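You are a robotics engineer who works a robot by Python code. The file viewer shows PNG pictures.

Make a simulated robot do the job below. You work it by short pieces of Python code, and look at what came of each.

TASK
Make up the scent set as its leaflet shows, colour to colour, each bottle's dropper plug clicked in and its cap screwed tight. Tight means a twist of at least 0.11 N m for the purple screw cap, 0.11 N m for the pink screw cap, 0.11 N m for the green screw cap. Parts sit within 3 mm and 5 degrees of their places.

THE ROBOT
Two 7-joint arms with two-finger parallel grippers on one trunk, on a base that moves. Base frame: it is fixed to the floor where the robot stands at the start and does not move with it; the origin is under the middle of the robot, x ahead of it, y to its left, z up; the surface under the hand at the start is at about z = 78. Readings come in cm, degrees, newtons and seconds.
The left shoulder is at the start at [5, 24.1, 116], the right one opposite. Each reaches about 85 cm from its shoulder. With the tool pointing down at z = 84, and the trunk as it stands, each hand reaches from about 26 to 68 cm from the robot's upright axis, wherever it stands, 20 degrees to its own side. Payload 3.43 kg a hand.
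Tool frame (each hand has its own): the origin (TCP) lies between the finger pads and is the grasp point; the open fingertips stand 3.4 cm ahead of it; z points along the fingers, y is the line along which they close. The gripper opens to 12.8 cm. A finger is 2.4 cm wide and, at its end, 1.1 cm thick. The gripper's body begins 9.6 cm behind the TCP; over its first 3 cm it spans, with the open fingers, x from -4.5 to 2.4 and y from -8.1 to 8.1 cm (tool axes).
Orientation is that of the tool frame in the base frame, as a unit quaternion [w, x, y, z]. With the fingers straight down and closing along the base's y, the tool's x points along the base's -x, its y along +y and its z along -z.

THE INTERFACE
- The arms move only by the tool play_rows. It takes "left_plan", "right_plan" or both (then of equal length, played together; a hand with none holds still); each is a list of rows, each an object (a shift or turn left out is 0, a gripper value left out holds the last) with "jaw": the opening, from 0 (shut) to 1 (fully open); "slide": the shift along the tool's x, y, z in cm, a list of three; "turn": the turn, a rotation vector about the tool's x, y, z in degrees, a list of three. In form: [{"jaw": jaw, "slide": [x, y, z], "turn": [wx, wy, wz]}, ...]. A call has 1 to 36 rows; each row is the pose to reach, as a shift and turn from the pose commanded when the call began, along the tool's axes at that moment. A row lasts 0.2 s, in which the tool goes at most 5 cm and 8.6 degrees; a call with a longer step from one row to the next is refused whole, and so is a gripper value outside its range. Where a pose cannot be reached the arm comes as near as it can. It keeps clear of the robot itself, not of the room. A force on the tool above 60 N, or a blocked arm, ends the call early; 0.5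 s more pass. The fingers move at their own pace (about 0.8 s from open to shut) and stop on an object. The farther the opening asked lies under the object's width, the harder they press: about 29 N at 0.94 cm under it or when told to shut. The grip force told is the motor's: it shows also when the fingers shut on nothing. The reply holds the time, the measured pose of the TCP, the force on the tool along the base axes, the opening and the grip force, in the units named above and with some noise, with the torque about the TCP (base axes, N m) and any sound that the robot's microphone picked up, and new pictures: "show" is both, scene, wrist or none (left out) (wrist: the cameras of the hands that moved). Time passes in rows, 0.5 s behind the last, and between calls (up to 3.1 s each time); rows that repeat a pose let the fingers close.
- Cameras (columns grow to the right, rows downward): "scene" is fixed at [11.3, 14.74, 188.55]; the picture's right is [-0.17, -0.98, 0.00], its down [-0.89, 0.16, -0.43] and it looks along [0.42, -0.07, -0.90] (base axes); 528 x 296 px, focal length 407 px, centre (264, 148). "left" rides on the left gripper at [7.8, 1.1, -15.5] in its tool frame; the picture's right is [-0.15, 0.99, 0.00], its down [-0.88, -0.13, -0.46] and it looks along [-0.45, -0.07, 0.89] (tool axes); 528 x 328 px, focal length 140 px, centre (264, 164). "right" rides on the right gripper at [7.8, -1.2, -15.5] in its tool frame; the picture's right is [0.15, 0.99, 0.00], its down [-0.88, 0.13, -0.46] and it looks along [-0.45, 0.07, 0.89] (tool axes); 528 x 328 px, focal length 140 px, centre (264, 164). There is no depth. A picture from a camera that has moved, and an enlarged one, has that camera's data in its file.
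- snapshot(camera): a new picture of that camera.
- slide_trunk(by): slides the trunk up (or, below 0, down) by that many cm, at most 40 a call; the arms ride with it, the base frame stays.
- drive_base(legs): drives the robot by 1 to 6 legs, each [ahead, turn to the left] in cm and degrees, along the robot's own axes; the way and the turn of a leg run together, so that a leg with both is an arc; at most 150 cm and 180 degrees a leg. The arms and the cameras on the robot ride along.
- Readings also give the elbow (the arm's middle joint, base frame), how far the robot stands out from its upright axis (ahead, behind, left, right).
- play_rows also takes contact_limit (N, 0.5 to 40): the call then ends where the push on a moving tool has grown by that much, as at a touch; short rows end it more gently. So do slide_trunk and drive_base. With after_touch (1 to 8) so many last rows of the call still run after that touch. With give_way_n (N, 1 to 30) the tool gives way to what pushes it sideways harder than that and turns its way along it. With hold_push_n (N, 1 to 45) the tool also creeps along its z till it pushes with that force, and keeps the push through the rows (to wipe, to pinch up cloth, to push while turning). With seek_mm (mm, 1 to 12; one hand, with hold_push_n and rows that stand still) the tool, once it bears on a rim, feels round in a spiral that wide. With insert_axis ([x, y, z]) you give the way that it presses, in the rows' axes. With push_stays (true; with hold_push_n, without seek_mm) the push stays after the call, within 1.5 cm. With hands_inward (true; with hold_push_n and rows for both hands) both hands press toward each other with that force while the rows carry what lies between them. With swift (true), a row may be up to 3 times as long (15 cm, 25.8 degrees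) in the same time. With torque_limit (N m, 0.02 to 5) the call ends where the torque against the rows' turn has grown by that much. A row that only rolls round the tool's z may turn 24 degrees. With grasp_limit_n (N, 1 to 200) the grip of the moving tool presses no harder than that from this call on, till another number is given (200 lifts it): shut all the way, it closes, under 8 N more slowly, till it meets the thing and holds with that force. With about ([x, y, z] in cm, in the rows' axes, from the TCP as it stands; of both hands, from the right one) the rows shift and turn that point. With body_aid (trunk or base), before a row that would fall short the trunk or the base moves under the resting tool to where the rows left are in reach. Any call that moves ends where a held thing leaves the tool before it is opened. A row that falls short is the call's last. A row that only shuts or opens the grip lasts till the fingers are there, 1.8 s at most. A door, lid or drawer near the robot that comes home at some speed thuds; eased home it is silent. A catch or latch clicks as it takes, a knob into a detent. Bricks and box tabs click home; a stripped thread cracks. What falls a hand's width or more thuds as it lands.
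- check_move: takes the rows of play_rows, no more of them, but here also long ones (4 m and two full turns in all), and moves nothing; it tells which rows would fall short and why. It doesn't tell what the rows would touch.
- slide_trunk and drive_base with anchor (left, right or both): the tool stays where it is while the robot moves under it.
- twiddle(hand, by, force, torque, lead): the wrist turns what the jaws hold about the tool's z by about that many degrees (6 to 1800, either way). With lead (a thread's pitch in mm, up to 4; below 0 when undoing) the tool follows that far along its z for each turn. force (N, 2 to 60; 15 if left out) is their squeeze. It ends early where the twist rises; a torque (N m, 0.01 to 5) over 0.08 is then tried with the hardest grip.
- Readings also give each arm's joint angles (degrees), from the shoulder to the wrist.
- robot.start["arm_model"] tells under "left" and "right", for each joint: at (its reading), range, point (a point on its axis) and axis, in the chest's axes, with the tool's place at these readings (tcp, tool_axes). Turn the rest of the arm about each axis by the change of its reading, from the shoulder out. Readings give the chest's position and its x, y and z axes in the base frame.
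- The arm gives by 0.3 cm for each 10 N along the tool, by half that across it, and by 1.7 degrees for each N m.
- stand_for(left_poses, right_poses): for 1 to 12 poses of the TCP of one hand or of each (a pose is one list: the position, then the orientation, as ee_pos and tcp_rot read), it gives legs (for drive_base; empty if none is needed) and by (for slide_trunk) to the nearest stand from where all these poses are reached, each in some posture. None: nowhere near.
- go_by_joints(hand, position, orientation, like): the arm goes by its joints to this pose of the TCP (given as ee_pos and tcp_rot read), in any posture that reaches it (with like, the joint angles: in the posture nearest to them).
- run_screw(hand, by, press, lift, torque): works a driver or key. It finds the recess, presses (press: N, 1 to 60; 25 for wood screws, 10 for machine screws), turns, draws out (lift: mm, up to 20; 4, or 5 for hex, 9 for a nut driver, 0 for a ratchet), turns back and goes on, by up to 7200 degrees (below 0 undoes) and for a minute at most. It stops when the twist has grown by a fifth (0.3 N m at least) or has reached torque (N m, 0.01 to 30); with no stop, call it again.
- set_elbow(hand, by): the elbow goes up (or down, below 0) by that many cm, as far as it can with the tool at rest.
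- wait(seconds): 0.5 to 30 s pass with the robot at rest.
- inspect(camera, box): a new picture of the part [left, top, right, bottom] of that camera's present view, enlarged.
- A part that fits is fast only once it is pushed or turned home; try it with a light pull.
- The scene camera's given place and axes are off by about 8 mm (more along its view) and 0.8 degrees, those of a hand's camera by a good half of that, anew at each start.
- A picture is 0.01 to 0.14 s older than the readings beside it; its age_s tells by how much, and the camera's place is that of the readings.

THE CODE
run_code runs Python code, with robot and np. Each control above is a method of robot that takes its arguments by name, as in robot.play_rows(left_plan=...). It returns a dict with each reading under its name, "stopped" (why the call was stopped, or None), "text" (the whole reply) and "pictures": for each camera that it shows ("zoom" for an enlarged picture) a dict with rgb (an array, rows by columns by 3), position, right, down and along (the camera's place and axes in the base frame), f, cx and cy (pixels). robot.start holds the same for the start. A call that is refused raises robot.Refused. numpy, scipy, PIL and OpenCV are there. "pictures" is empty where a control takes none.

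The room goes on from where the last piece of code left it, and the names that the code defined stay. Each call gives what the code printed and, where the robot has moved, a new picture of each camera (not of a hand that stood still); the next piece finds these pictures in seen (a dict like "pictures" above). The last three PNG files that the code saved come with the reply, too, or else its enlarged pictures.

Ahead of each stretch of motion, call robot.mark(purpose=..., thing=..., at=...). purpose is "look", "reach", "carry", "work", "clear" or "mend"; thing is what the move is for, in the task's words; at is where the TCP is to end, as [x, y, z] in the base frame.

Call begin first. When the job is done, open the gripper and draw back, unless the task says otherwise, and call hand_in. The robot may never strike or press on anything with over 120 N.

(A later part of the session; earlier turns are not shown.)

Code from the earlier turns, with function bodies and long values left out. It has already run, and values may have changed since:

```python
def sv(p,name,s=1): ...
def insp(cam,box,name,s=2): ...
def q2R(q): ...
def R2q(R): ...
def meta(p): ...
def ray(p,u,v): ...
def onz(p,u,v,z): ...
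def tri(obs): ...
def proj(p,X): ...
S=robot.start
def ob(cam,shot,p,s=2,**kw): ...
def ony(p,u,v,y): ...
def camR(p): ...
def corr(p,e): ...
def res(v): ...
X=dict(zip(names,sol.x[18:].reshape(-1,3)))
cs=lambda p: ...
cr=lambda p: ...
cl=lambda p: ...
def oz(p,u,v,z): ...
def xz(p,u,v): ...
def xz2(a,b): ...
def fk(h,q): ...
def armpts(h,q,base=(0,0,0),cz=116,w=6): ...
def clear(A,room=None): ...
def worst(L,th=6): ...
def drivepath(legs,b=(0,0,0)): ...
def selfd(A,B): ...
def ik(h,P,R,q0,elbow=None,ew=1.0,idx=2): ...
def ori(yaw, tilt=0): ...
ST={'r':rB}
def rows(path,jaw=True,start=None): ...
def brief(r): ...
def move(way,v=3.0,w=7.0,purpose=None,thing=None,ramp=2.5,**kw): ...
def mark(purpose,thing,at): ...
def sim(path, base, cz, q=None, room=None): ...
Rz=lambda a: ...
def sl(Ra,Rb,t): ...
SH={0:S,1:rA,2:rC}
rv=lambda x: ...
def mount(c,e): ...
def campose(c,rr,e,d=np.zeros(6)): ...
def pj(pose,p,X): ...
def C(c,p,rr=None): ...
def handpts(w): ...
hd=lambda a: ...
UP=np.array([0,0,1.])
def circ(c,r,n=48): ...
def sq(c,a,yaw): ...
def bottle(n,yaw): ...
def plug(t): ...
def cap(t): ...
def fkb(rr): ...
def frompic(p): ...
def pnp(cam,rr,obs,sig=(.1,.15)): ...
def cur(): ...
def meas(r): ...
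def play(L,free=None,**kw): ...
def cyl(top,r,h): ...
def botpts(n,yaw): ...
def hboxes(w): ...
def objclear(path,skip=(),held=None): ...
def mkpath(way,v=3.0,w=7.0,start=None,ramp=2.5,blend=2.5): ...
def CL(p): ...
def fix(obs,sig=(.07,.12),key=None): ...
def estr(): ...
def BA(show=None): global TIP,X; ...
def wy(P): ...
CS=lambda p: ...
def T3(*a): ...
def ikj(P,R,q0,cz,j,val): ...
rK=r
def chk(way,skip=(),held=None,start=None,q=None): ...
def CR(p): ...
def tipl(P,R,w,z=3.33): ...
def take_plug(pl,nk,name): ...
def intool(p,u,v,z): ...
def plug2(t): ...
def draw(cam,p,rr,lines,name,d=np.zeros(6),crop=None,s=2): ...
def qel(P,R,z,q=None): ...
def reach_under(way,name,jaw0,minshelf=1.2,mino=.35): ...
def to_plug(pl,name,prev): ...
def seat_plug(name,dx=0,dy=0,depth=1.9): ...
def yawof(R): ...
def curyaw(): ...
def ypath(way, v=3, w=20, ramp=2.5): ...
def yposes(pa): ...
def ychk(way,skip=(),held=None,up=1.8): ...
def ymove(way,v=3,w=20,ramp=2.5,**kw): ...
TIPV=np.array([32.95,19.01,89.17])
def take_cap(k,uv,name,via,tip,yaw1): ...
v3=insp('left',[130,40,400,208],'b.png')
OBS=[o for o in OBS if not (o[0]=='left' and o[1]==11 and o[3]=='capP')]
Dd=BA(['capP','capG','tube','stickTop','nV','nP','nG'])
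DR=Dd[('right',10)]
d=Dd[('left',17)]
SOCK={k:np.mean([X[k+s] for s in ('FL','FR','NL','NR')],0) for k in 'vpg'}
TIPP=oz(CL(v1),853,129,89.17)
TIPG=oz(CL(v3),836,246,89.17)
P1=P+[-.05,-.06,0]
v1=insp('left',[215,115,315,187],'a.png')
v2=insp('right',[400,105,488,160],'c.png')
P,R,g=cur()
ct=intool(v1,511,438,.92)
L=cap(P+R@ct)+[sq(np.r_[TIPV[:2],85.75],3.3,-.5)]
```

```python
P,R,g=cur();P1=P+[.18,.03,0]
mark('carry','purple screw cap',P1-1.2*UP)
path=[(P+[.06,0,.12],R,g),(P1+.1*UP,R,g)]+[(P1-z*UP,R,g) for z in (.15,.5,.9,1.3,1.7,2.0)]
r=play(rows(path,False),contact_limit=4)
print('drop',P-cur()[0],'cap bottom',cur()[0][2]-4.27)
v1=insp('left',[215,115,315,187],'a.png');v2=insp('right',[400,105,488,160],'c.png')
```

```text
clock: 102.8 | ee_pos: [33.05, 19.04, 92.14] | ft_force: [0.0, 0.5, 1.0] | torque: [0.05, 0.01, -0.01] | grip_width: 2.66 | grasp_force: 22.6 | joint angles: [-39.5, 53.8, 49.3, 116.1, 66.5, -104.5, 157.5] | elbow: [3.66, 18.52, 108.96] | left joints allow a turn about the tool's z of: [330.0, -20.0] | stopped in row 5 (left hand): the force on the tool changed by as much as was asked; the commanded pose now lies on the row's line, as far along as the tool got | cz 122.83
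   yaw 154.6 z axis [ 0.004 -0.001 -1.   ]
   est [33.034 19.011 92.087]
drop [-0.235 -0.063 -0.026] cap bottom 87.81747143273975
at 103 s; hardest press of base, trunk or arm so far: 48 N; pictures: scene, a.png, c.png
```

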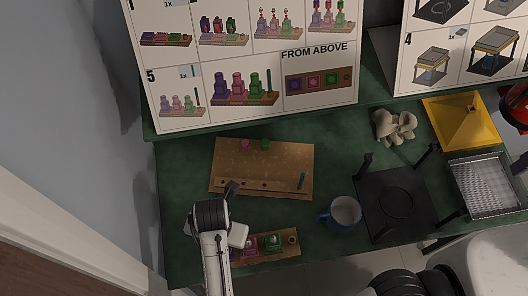

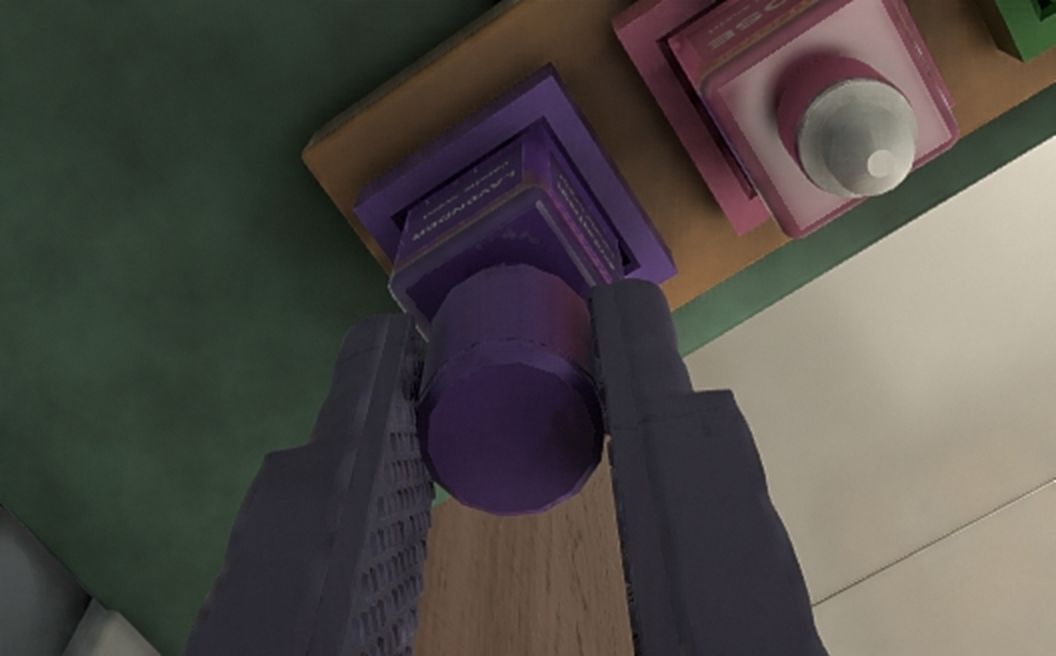

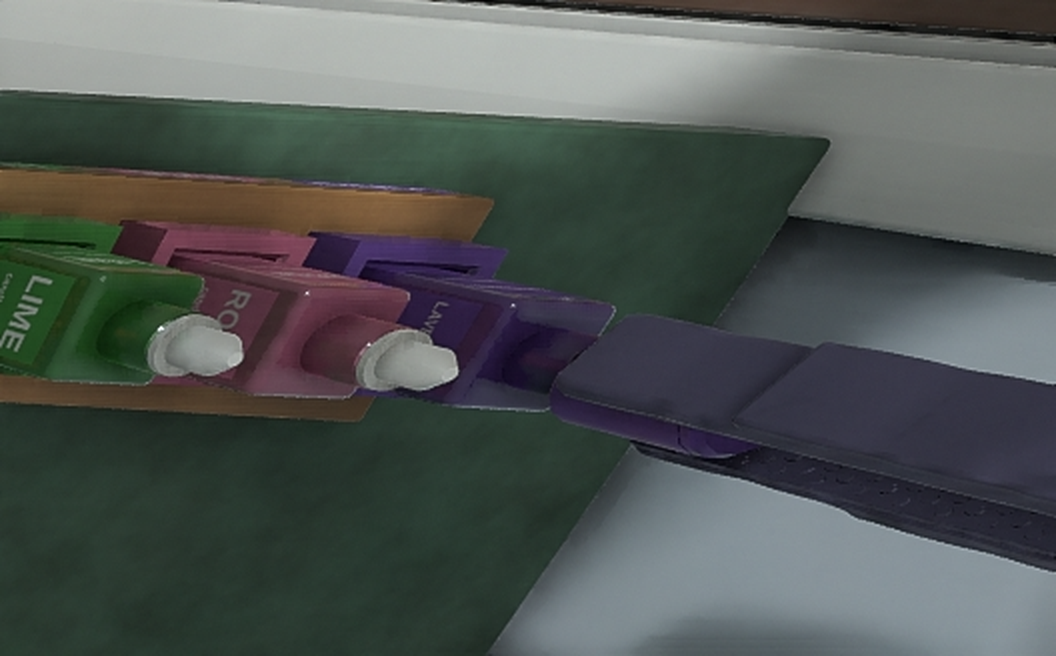

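```python
fix([(v1,'vFL',(354,212)),(v1,'vFR',(553,71)),(v1,'vNR',(678,273)),(v1,'pNL',(741,236)),(v1,'pFL',(615,29)),(v1,'tipP',(880,163))],sig=(.12,.12))
P,R,g=cur();print(P,R[:,2])
print('cap in tool',ct,P+R@(ct+[0,0,3.35]))
def sil(cam,c,r,z0,z1):
    o=np.array(cam['position']);d=(c-o)*[1,1,0];n=np.cross(UP,d/np.linalg.norm(d));return [np.array([np.r_[(c+s*r*n)[:2],z0],np.r_[(c+s*r*n)[:2],z1]]) for s in (-1,1)]
c=P+R@(ct+[0,0,2]);nb=np.array([32.98,19.0,85.85])
L=sil(CR(v2),c,1.36,87.6,91)+sil(CR(v2),nb,.92,85.85,87.5)+[circ(nb,.92)]
draw('right',v2,rK,L,'b.png',DR,crop=1,s=5)
draw('right',v2,rK,[np.array([c-1.5*UP,c-1.5*UP])],'c.png',DR,crop=1,s=6)
draw('left',v1,estr(),cap(P+R@ct)[2:]+[sq(nb-.1*UP,3.3,-.5),circ(nb,.92)],'a.png',crop=1,s=4)
```

```text
pnp [-0.016 -0.044 -0.08   0.015  0.034 -0.039] [-1.1 -3.2  0.1  2.4  0.5 -0.4 -0.5 -0.1  0.9  2.1 -0.  -0.5 -0.1 -0.4 -0.7  0.1  0.3 -0.3]
[33.018 18.967 92.008] [ 0.002  0.001 -1.   ]
cap in tool [-0.066 -0.02   0.92 ] [32.974 19.017 87.738]
at 103 s; hardest press of base, trunk or arm so far: 48 N; pictures: b.png, c.png, a.png
```

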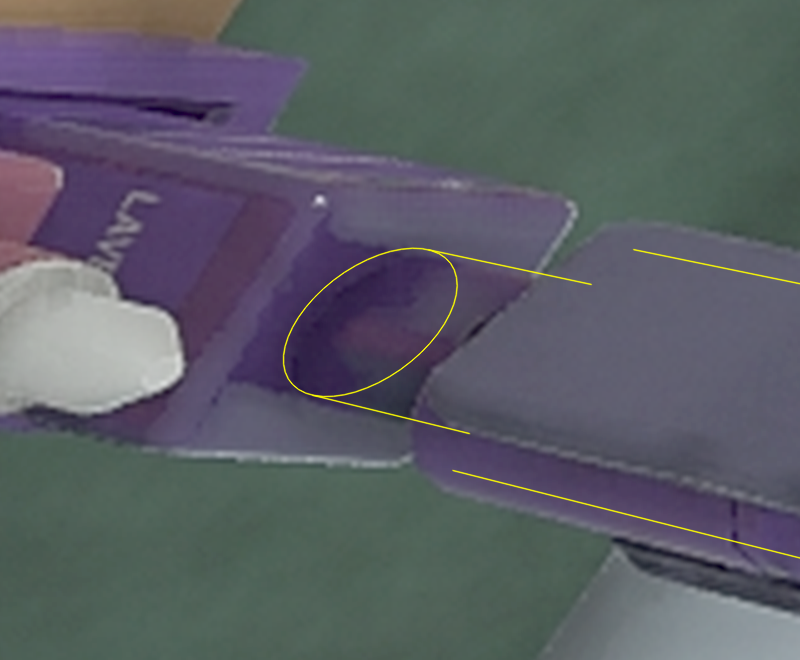

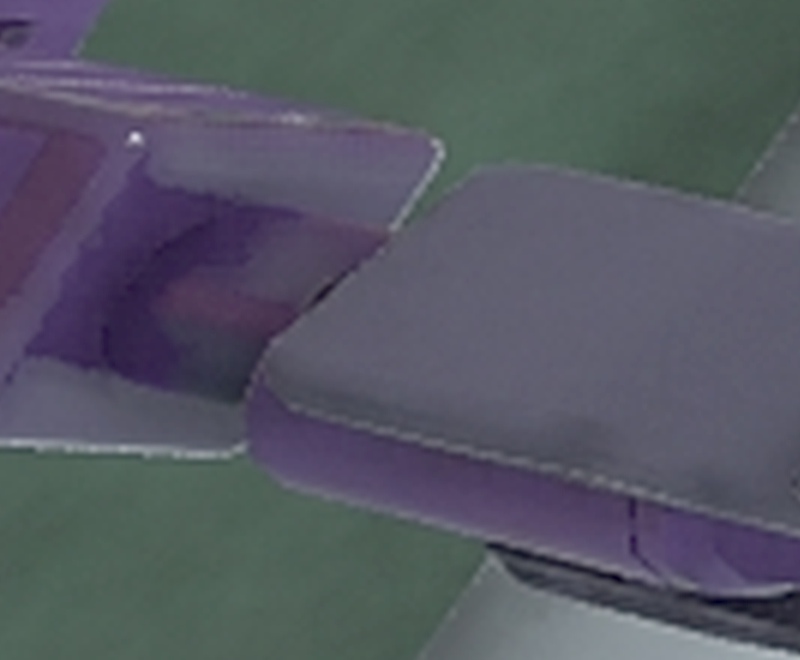

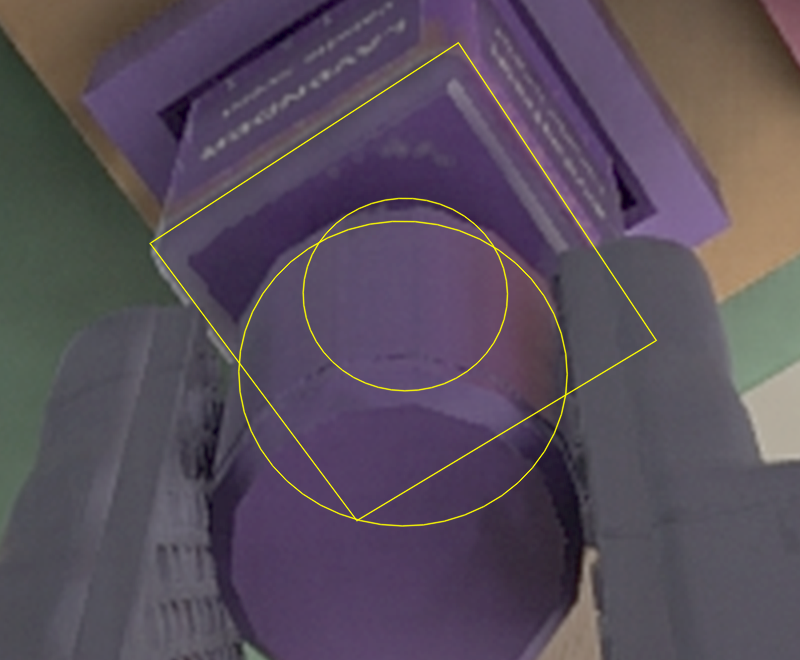

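```python
def fing(P,R,w): return [P+np.array([[1.17,s*y,-1],[1.17,s*y,3.33],[-1.17,s*y,3.33],[-1.17,s*y,-1]])@R.T for s in (-1,1) for y in (w/2+.06,)]
draw('right',v2,rK,fing(P,R,g)+cap(P+R@ct),'a.png',DR,crop=1,s=5)
z1=insp('right',[345,165,433,220],'x.png');draw('right',z1,rK,cap(X['capP'])+cap(X['capG']),'b.png',DR,crop=1,s=5)
z2=insp('scene',[220,125,308,175],'x.png');draw('scene',z2,S,cap(X['capP'])+cap(X['capG']),'c.png',crop=1,s=4)
import os;os.remove('x.png')
```

```text
at 103 s; hardest press of base, trunk or arm so far: 48 N; pictures: a.png, b.png, c.png
```

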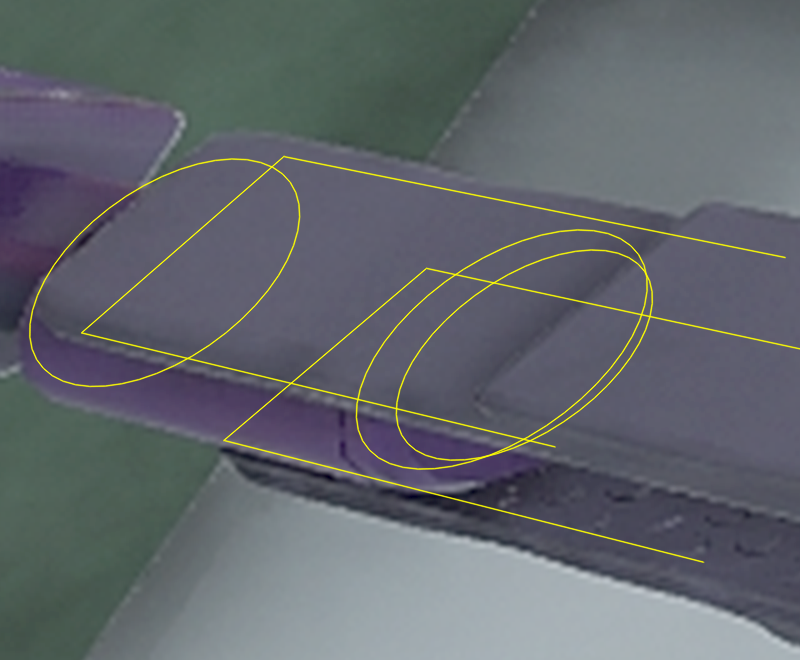

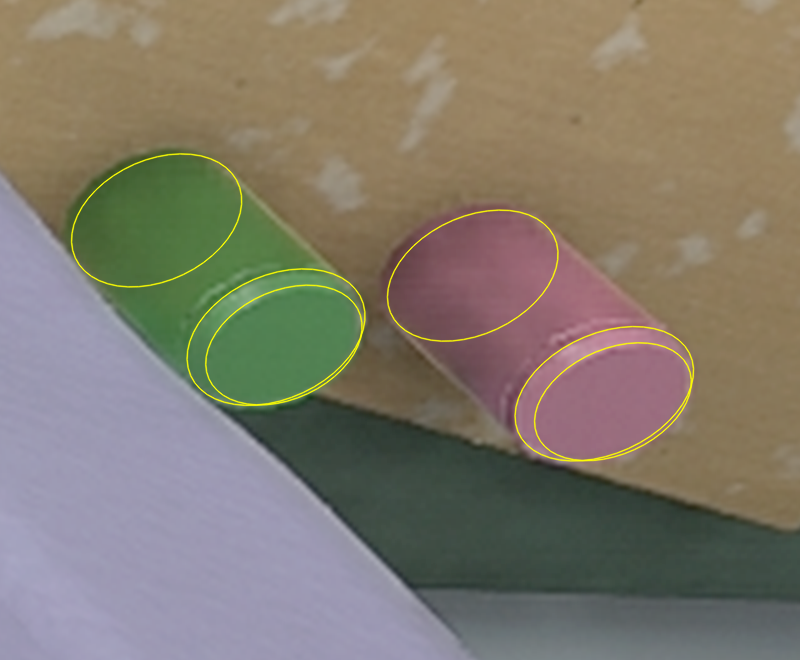

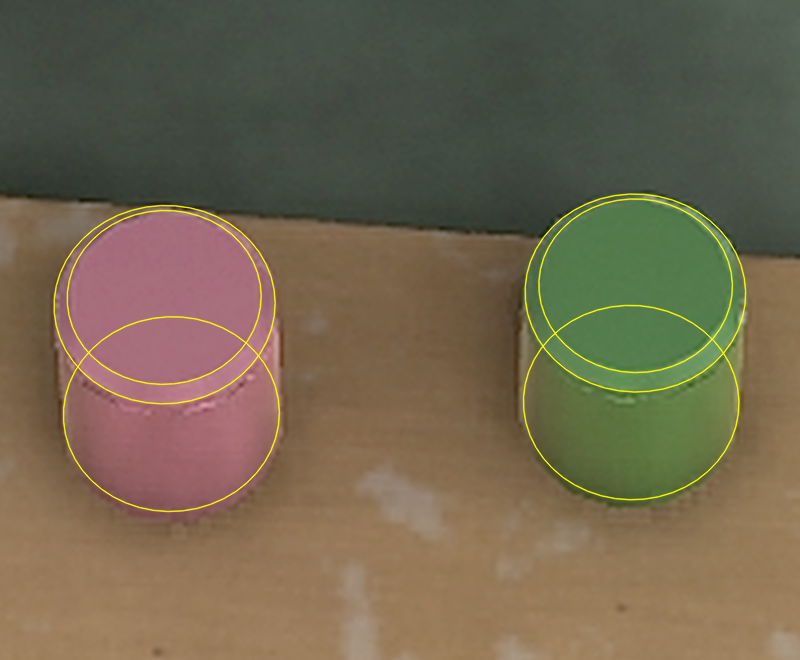

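```python
P,R,g=cur();P1=P+[-.10,.05,0]
mark('carry','purple screw cap',P1-1.2*UP)
path=[(P1+.1*UP,R,g),(P1+.05*UP,R,g)]+[(P1-z*UP,R,g) for z in (.15,.4,.8,1.2,1.6,2.0)]
r=play(rows(path,False),contact_limit=5)
print('drop',P-cur()[0],'cap bottom',cur()[0][2]-4.37)
v1=insp('left',[215,115,315,187],'a.png');v2=insp('right',[400,105,488,160],'c.png')
```

```text
clock: 104.5 | ee_pos: [32.9, 18.97, 91.95] | ft_force: [-0.1, -0.8, 0.6] | torque: [-0.01, -0.02, -0.01] | grip_width: 2.66 | grasp_force: 22.5 | joint angles: [-39.5, 53.5, 49.2, 116.1, 66.2, -104.4, 157.3] | elbow: [3.43, 18.38, 108.87] | left joints allow a turn about the tool's z of: [330.0, -20.0] | stopped in row 6 (left hand): the force on the tool changed by as much as was asked; the commanded pose now lies on the row's line, as far along as the tool got | cz 122.84
   yaw 154.6 z axis [ 0.004 -0.001 -1.   ]
   est [32.927 18.991 91.875]
drop [ 0.091 -0.024  0.132] cap bottom 87.50549960795368
at 104 s; hardest press of base, trunk or arm so far: 48 N; pictures: scene, a.png, c.png
```

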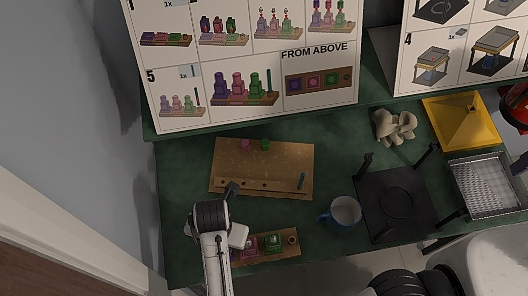

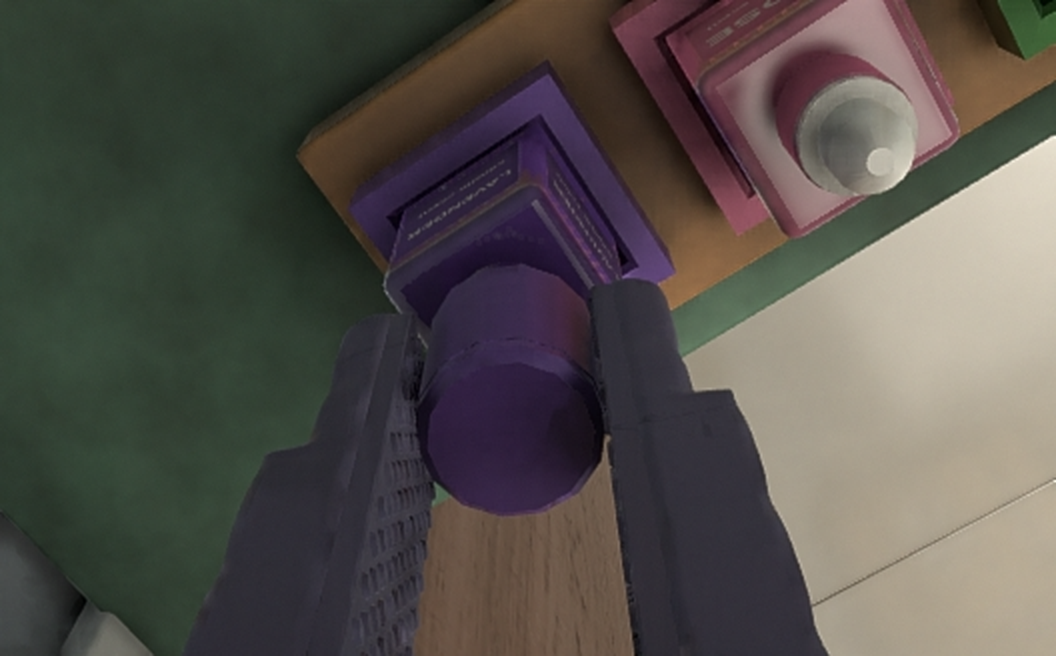

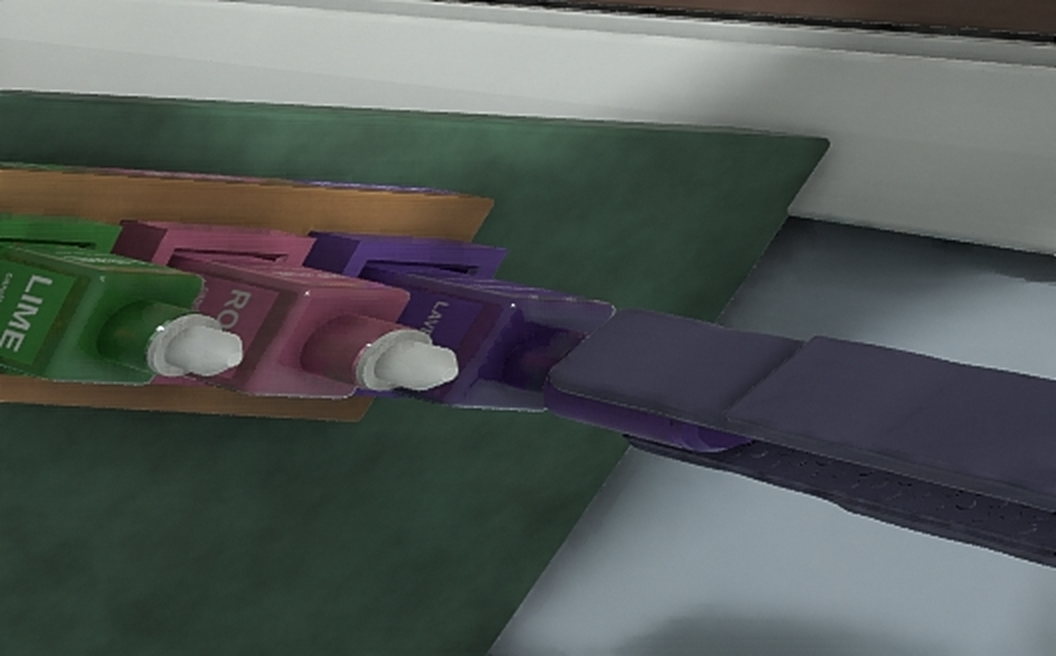

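```python
P,R,g=cur();Pc0=P.copy();print(fkb(ST['r'])[0])
mark('work','purple screw cap',P-.5*UP)
A=np.cumsum([5,10]+[14]*10+[10,5])
r=play([{'turn':[0,0,float(a)]} for a in A],hold_push_n=4,torque_limit=.14)
print('drop',P-cur()[0],fkb(r)[0])
v1=insp('left',[215,115,315,187],'a.png');v2=insp('right',[400,105,488,160],'c.png')
```

```text
[32.984 19.13  85.017]
clock: 107.7 | ee_pos: [32.79, 18.95, 90.91] | ft_force: [-0.2, -0.4, 2.1] | torque: [-0.01, 0.06, 0.03] | grip_width: 2.66 | grasp_force: 22.5 | joint angles: [-54.8, 60.1, 53.4, 115.4, 72.8, -92.6, -9.1] | elbow: [3.04, 20.35, 113.72] | left joints allow a turn about the tool's z of: [160.0, -190.0] | cz 122.84
   yaw -15.4 z axis [-0.002 -0.002 -1.   ]
   est [32.905 18.985 90.941]
drop [0.022 0.006 0.934] [33.011 19.139 84.096]
at 108 s; hardest press of base, trunk or arm so far: 48 N; pictures: scene, left, a.png, c.png
```

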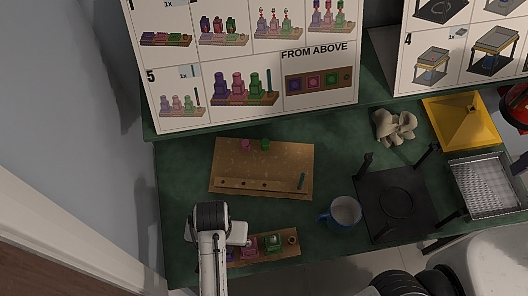

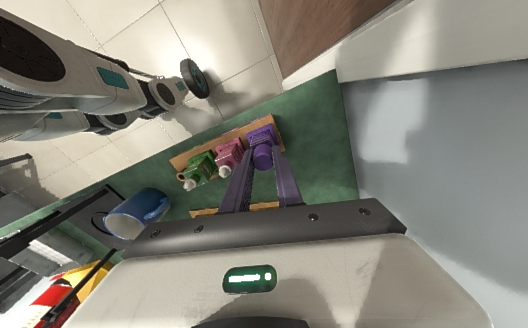

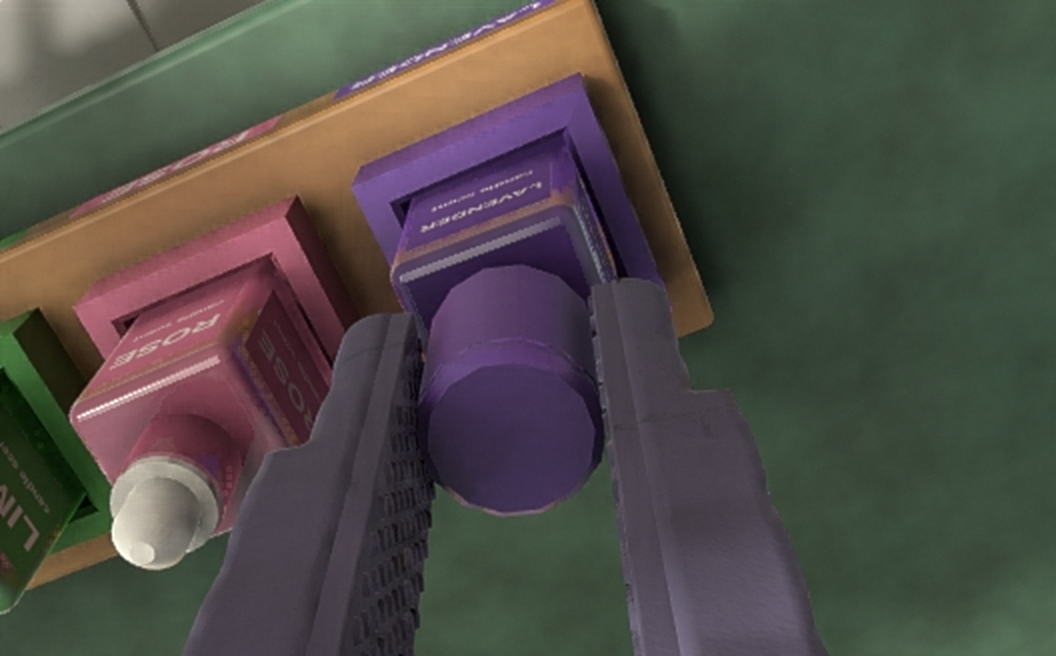

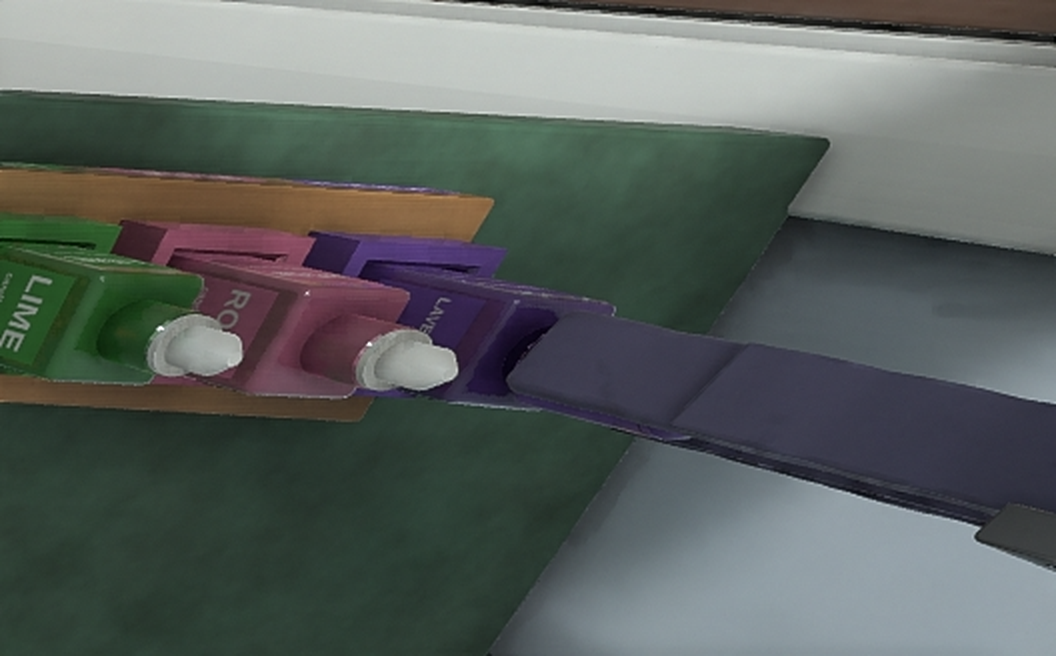

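```python
P,R,g=cur()
mark('work','purple screw cap',P-.2*UP)
A=np.cumsum([5]+[10]*14+[5])
r=play([{'turn':[0,0,float(a)]} for a in A],hold_push_n=5,torque_limit=.14)
print('drop',P-cur()[0],fkb(r)[0])
v1=insp('left',[215,115,315,187],'a.png');v2=insp('right',[400,105,488,160],'c.png')
```

```text
clock: 111.2 | ee_pos: [32.85, 18.92, 90.8] | ft_force: [-0.6, 1.0, 4.3] | torque: [-0.05, 0.09, 0.03] | grip_width: 2.66 | grasp_force: 22.4 | joint angles: [-63.2, 62.8, 57.2, 115.6, 75.3, -87.6, -157.4] | elbow: [2.74, 20.98, 116.09] | left joints allow a turn about the tool's z of: [10.0, -340.0] | cz 122.84
   yaw -165.2 z axis [ 0.001  0.004 -1.   ]
   est [32.84  18.966 90.784]
drop [0.064 0.019 0.158] [32.942 19.14  83.931]
at 111 s; hardest press of base, trunk or arm so far: 48 N; pictures: scene, left, a.png, c.png
```

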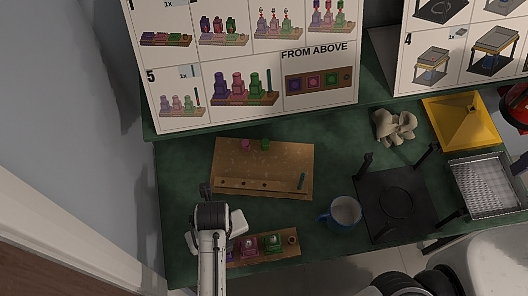

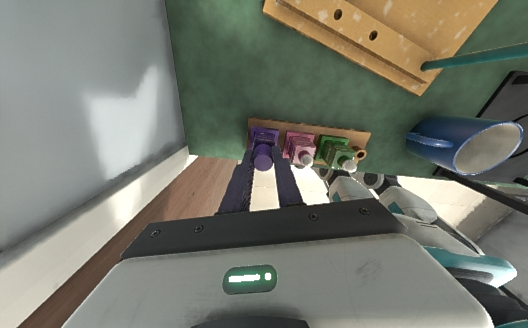

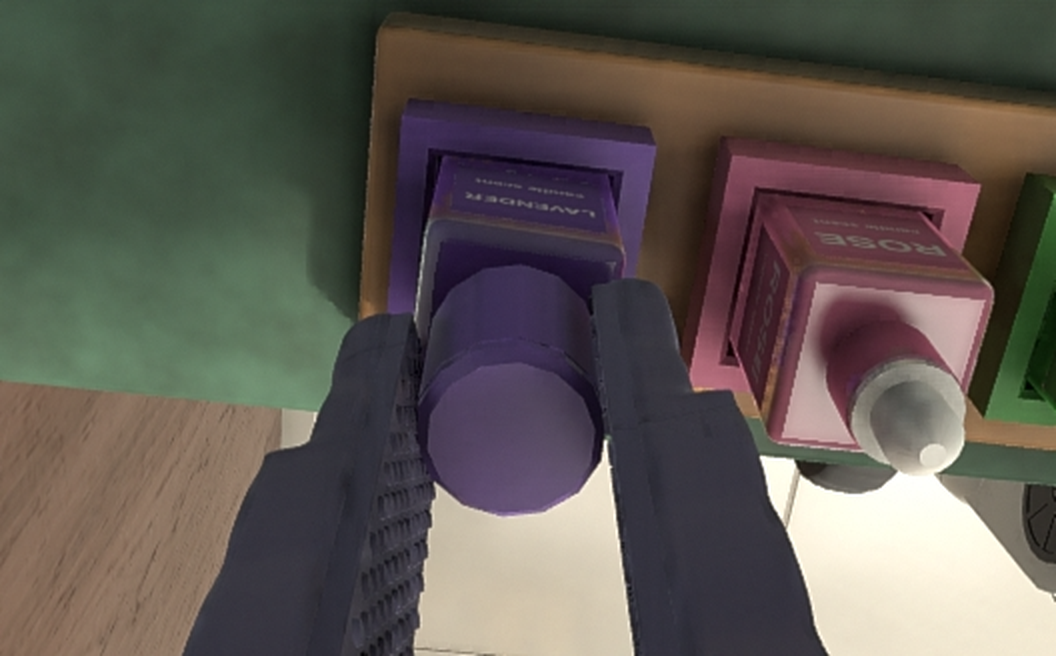

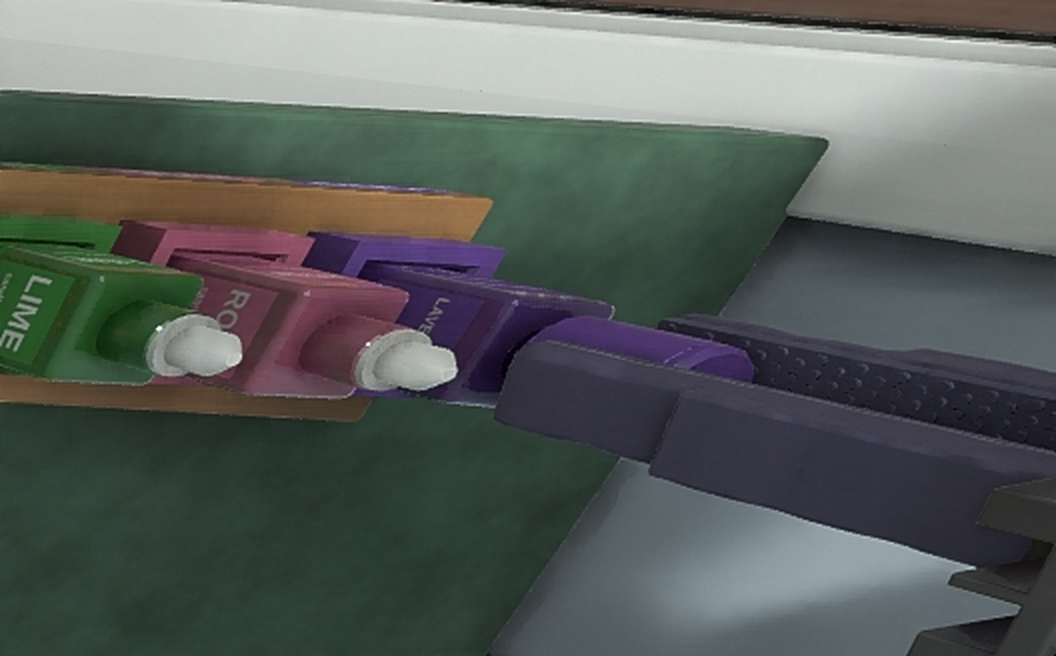

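```python
def ramp_angles(tot,step):
    n=int(np.ceil(abs(tot)/step+1.5));k=np.arange(n)+.5;sp=np.minimum(1,np.minimum(k,n-k)/1.5);return np.cumsum(sp)/sp.sum()*tot
def rewind(a):
    L=[{'jaw':3.7/12.8}]+[{'turn':[0,0,float(x)]} for x in ramp_angles(-a,23)]
    L.append({'turn':[0,0,float(L[-1]['turn'][2])],'jaw':1.9/12.8});return play(L)
def stroke(a,step=10,push=5,tl=.14):
    P=cur()[0];y=curyaw()
    r=play([{'turn':[0,0,float(x)]} for x in ramp_angles(a,step)],hold_push_n=push,torque_limit=tl)
    print('turned',round(y-curyaw(),1),'drop',P-cur()[0],fkb(r)[0]);return r
mark('work','purple screw cap',cur()[0]-.3*UP)
rewind(320)
r=stroke(320)
v1=insp('left',[215,115,315,187],'a.png');v2=insp('right',[400,105,488,160],'c.png')
```

```text
clock: 116.4 | ee_pos: [32.92, 18.98, 90.55] | ft_force: [-0.7, -0.1, -0.9] | torque: [0.03, -0.02, 0.02] | grip_width: 2.69 | grasp_force: 23.0 | joint angles: [-35.5, 50.6, 46.4, 115.3, 62.6, -105.7, 155.5] | elbow: [3.7, 17.47, 106.79] | left joints allow a turn about the tool's z of: [330.0, -20.0] | cz 122.85
   yaw 155.2 z axis [ 0. -0. -1.]
   est [32.88  18.973 90.667]
clock: 123.6 | ee_pos: [32.92, 18.93, 90.26] | ft_force: [-0.1, 0.8, 5.2] | torque: [-0.03, 0.04, 0.01] | grip_width: 2.69 | grasp_force: 23.7 | joint angles: [-62.8, 62.7, 56.1, 115.2, 75.0, -86.7, -157.4] | elbow: [3.06, 21.12, 115.93] | left joints allow a turn about the tool's z of: [10.0, -340.0] | cz 122.86
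   yaw -165.1 z axis [ 0.004  0.001 -1.   ]
   est [32.908 18.984 90.339]
turned 320.0 drop [-0.028 -0.011  0.328] [33.011 19.13  83.434]
at 124 s; hardest press of base, trunk or arm so far: 48 N; pictures: scene, left, a.png, c.png
```

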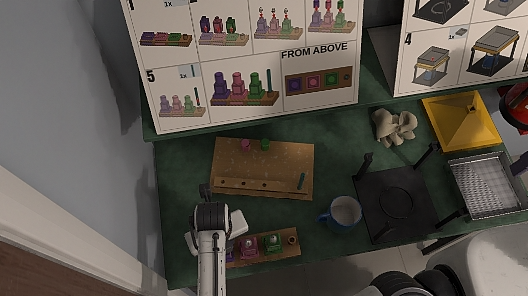

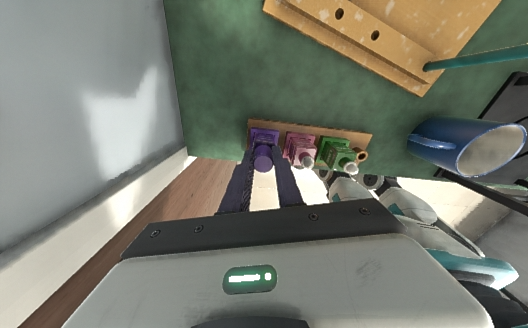

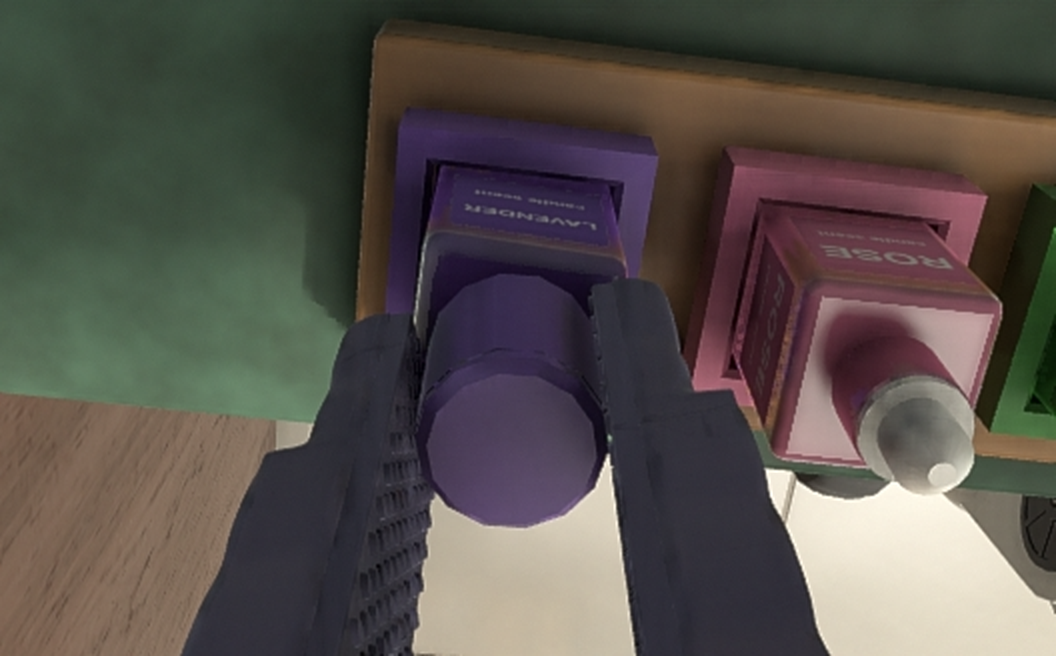

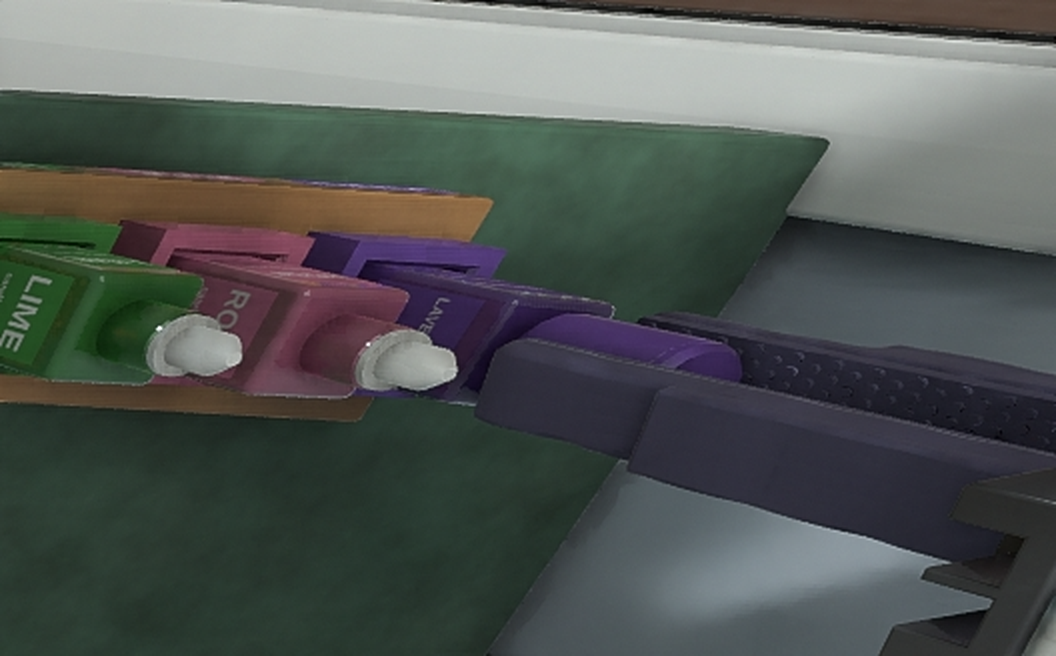

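```python
def rewind(a,up=.15):
    s=[0,0,-up]
    L=[{'jaw':3.7/12.8,'slide':s}]+[{'turn':[0,0,float(x)],'slide':s} for x in np.r_[0,ramp_angles(-a,23)]]
    L.append({'turn':[0,0,float(L[-1]['turn'][2])],'jaw':1.9/12.8,'slide':s});r=play(L);return r
mark('work','purple screw cap',cur()[0]-.2*UP)
rewind(300)
r=stroke(270,8,7,.15)
v1=insp('left',[215,115,315,187],'a.png');v2=insp('right',[400,105,488,160],'c.png')
```

```text
clock: 128.1 | ee_pos: [32.93, 18.96, 90.34] | ft_force: [0.4, 0.5, -0.2] | torque: [0.02, -0.02, -0.01] | grip_width: 2.63 | grasp_force: 20.9 | joint angles: [-41.6, 53.7, 47.6, 115.5, 65.7, -100.8, 138.0] | elbow: [3.32, 18.52, 109.24] | left joints allow a turn about the tool's z of: [310.0, -40.0] | cz 122.8
   yaw 135.1 z axis [ 0.002  0.004 -1.   ]
   est [32.919 18.972 90.415]
clock: 133.4 | ee_pos: [32.92, 18.99, 90.18] | ft_force: [-0.4, 0.1, -0.8] | torque: [0.01, -0.02, -0.05] | grip_width: 2.63 | grasp_force: 21.6 | joint angles: [-56.4, 60.3, 53.0, 115.2, 72.7, -90.2, -27.8] | elbow: [2.89, 20.5, 113.95] | left joints allow a turn about the tool's z of: [140.0, -210.0] | stopped in row 24 (left hand): the torque grew by the amount asked; the commanded pose is now the measured one | cz 122.78
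   yaw -34.1 z axis [ 0.008 -0.002 -1.   ]
   est [32.998 19.003 90.253]
turned 169.2 drop [-0.079 -0.032  0.162] [33.017 19.144 83.389]
at 133 s; hardest press of base, trunk or arm so far: 48 N; pictures: scene, left, a.png, c.png
```

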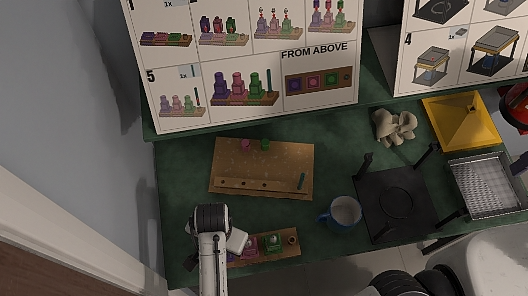

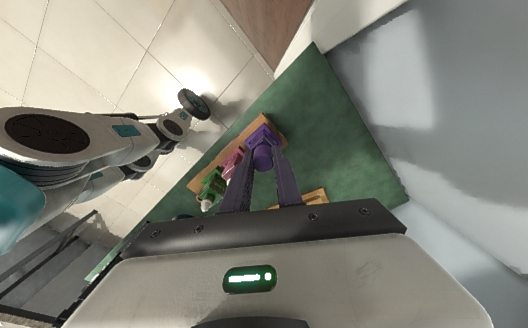

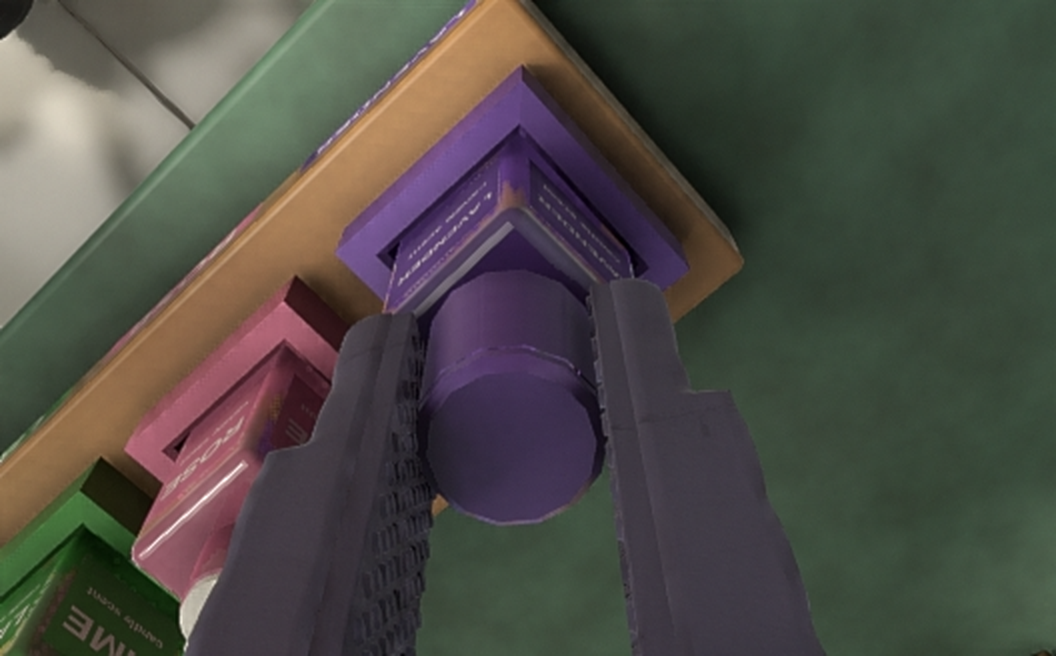

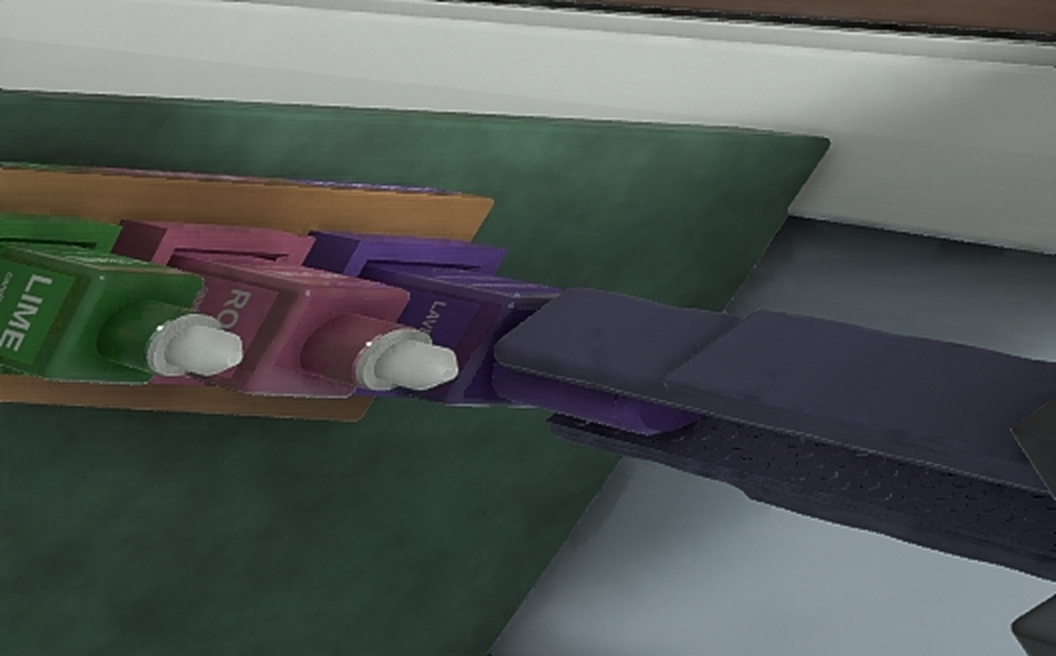

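```python
def nip(a=3,tl=.22):
    y=curyaw()
    r=play([{'turn':[0,0,float(x)]} for x in np.linspace(0,a,int(a)+1)[1:]],hold_push_n=7,torque_limit=tl);print('turned',y-curyaw());return r
mark('work','purple screw cap',cur()[0])
r=nip()
v4=insp('left',[215,115,315,187],'a.png');v5=insp('right',[400,105,488,160],'b.png');t3=insp('scene',[205,220,305,276],'c.png')
```

```text
clock: 134.2 | ee_pos: [32.93, 18.93, 90.18] | ft_force: [0.3, 0.1, 6.7] | torque: [-0.04, 0.04, 0.2] | grip_width: 2.63 | grasp_force: 21.9 | joint angles: [-56.5, 60.4, 52.8, 115.1, 72.7, -90.0, -30.1] | elbow: [2.93, 20.62, 114.15] | left joints allow a turn about the tool's z of: [140.0, -210.0] | cz 122.8
   yaw -36.5 z axis [ 0.009 -0.003 -1.   ]
   est [32.964 18.973 90.146]
turned 2.3247785110173282
at 134 s; hardest press of base, trunk or arm so far: 48 N; pictures: scene, a.png, b.png, c.png
```

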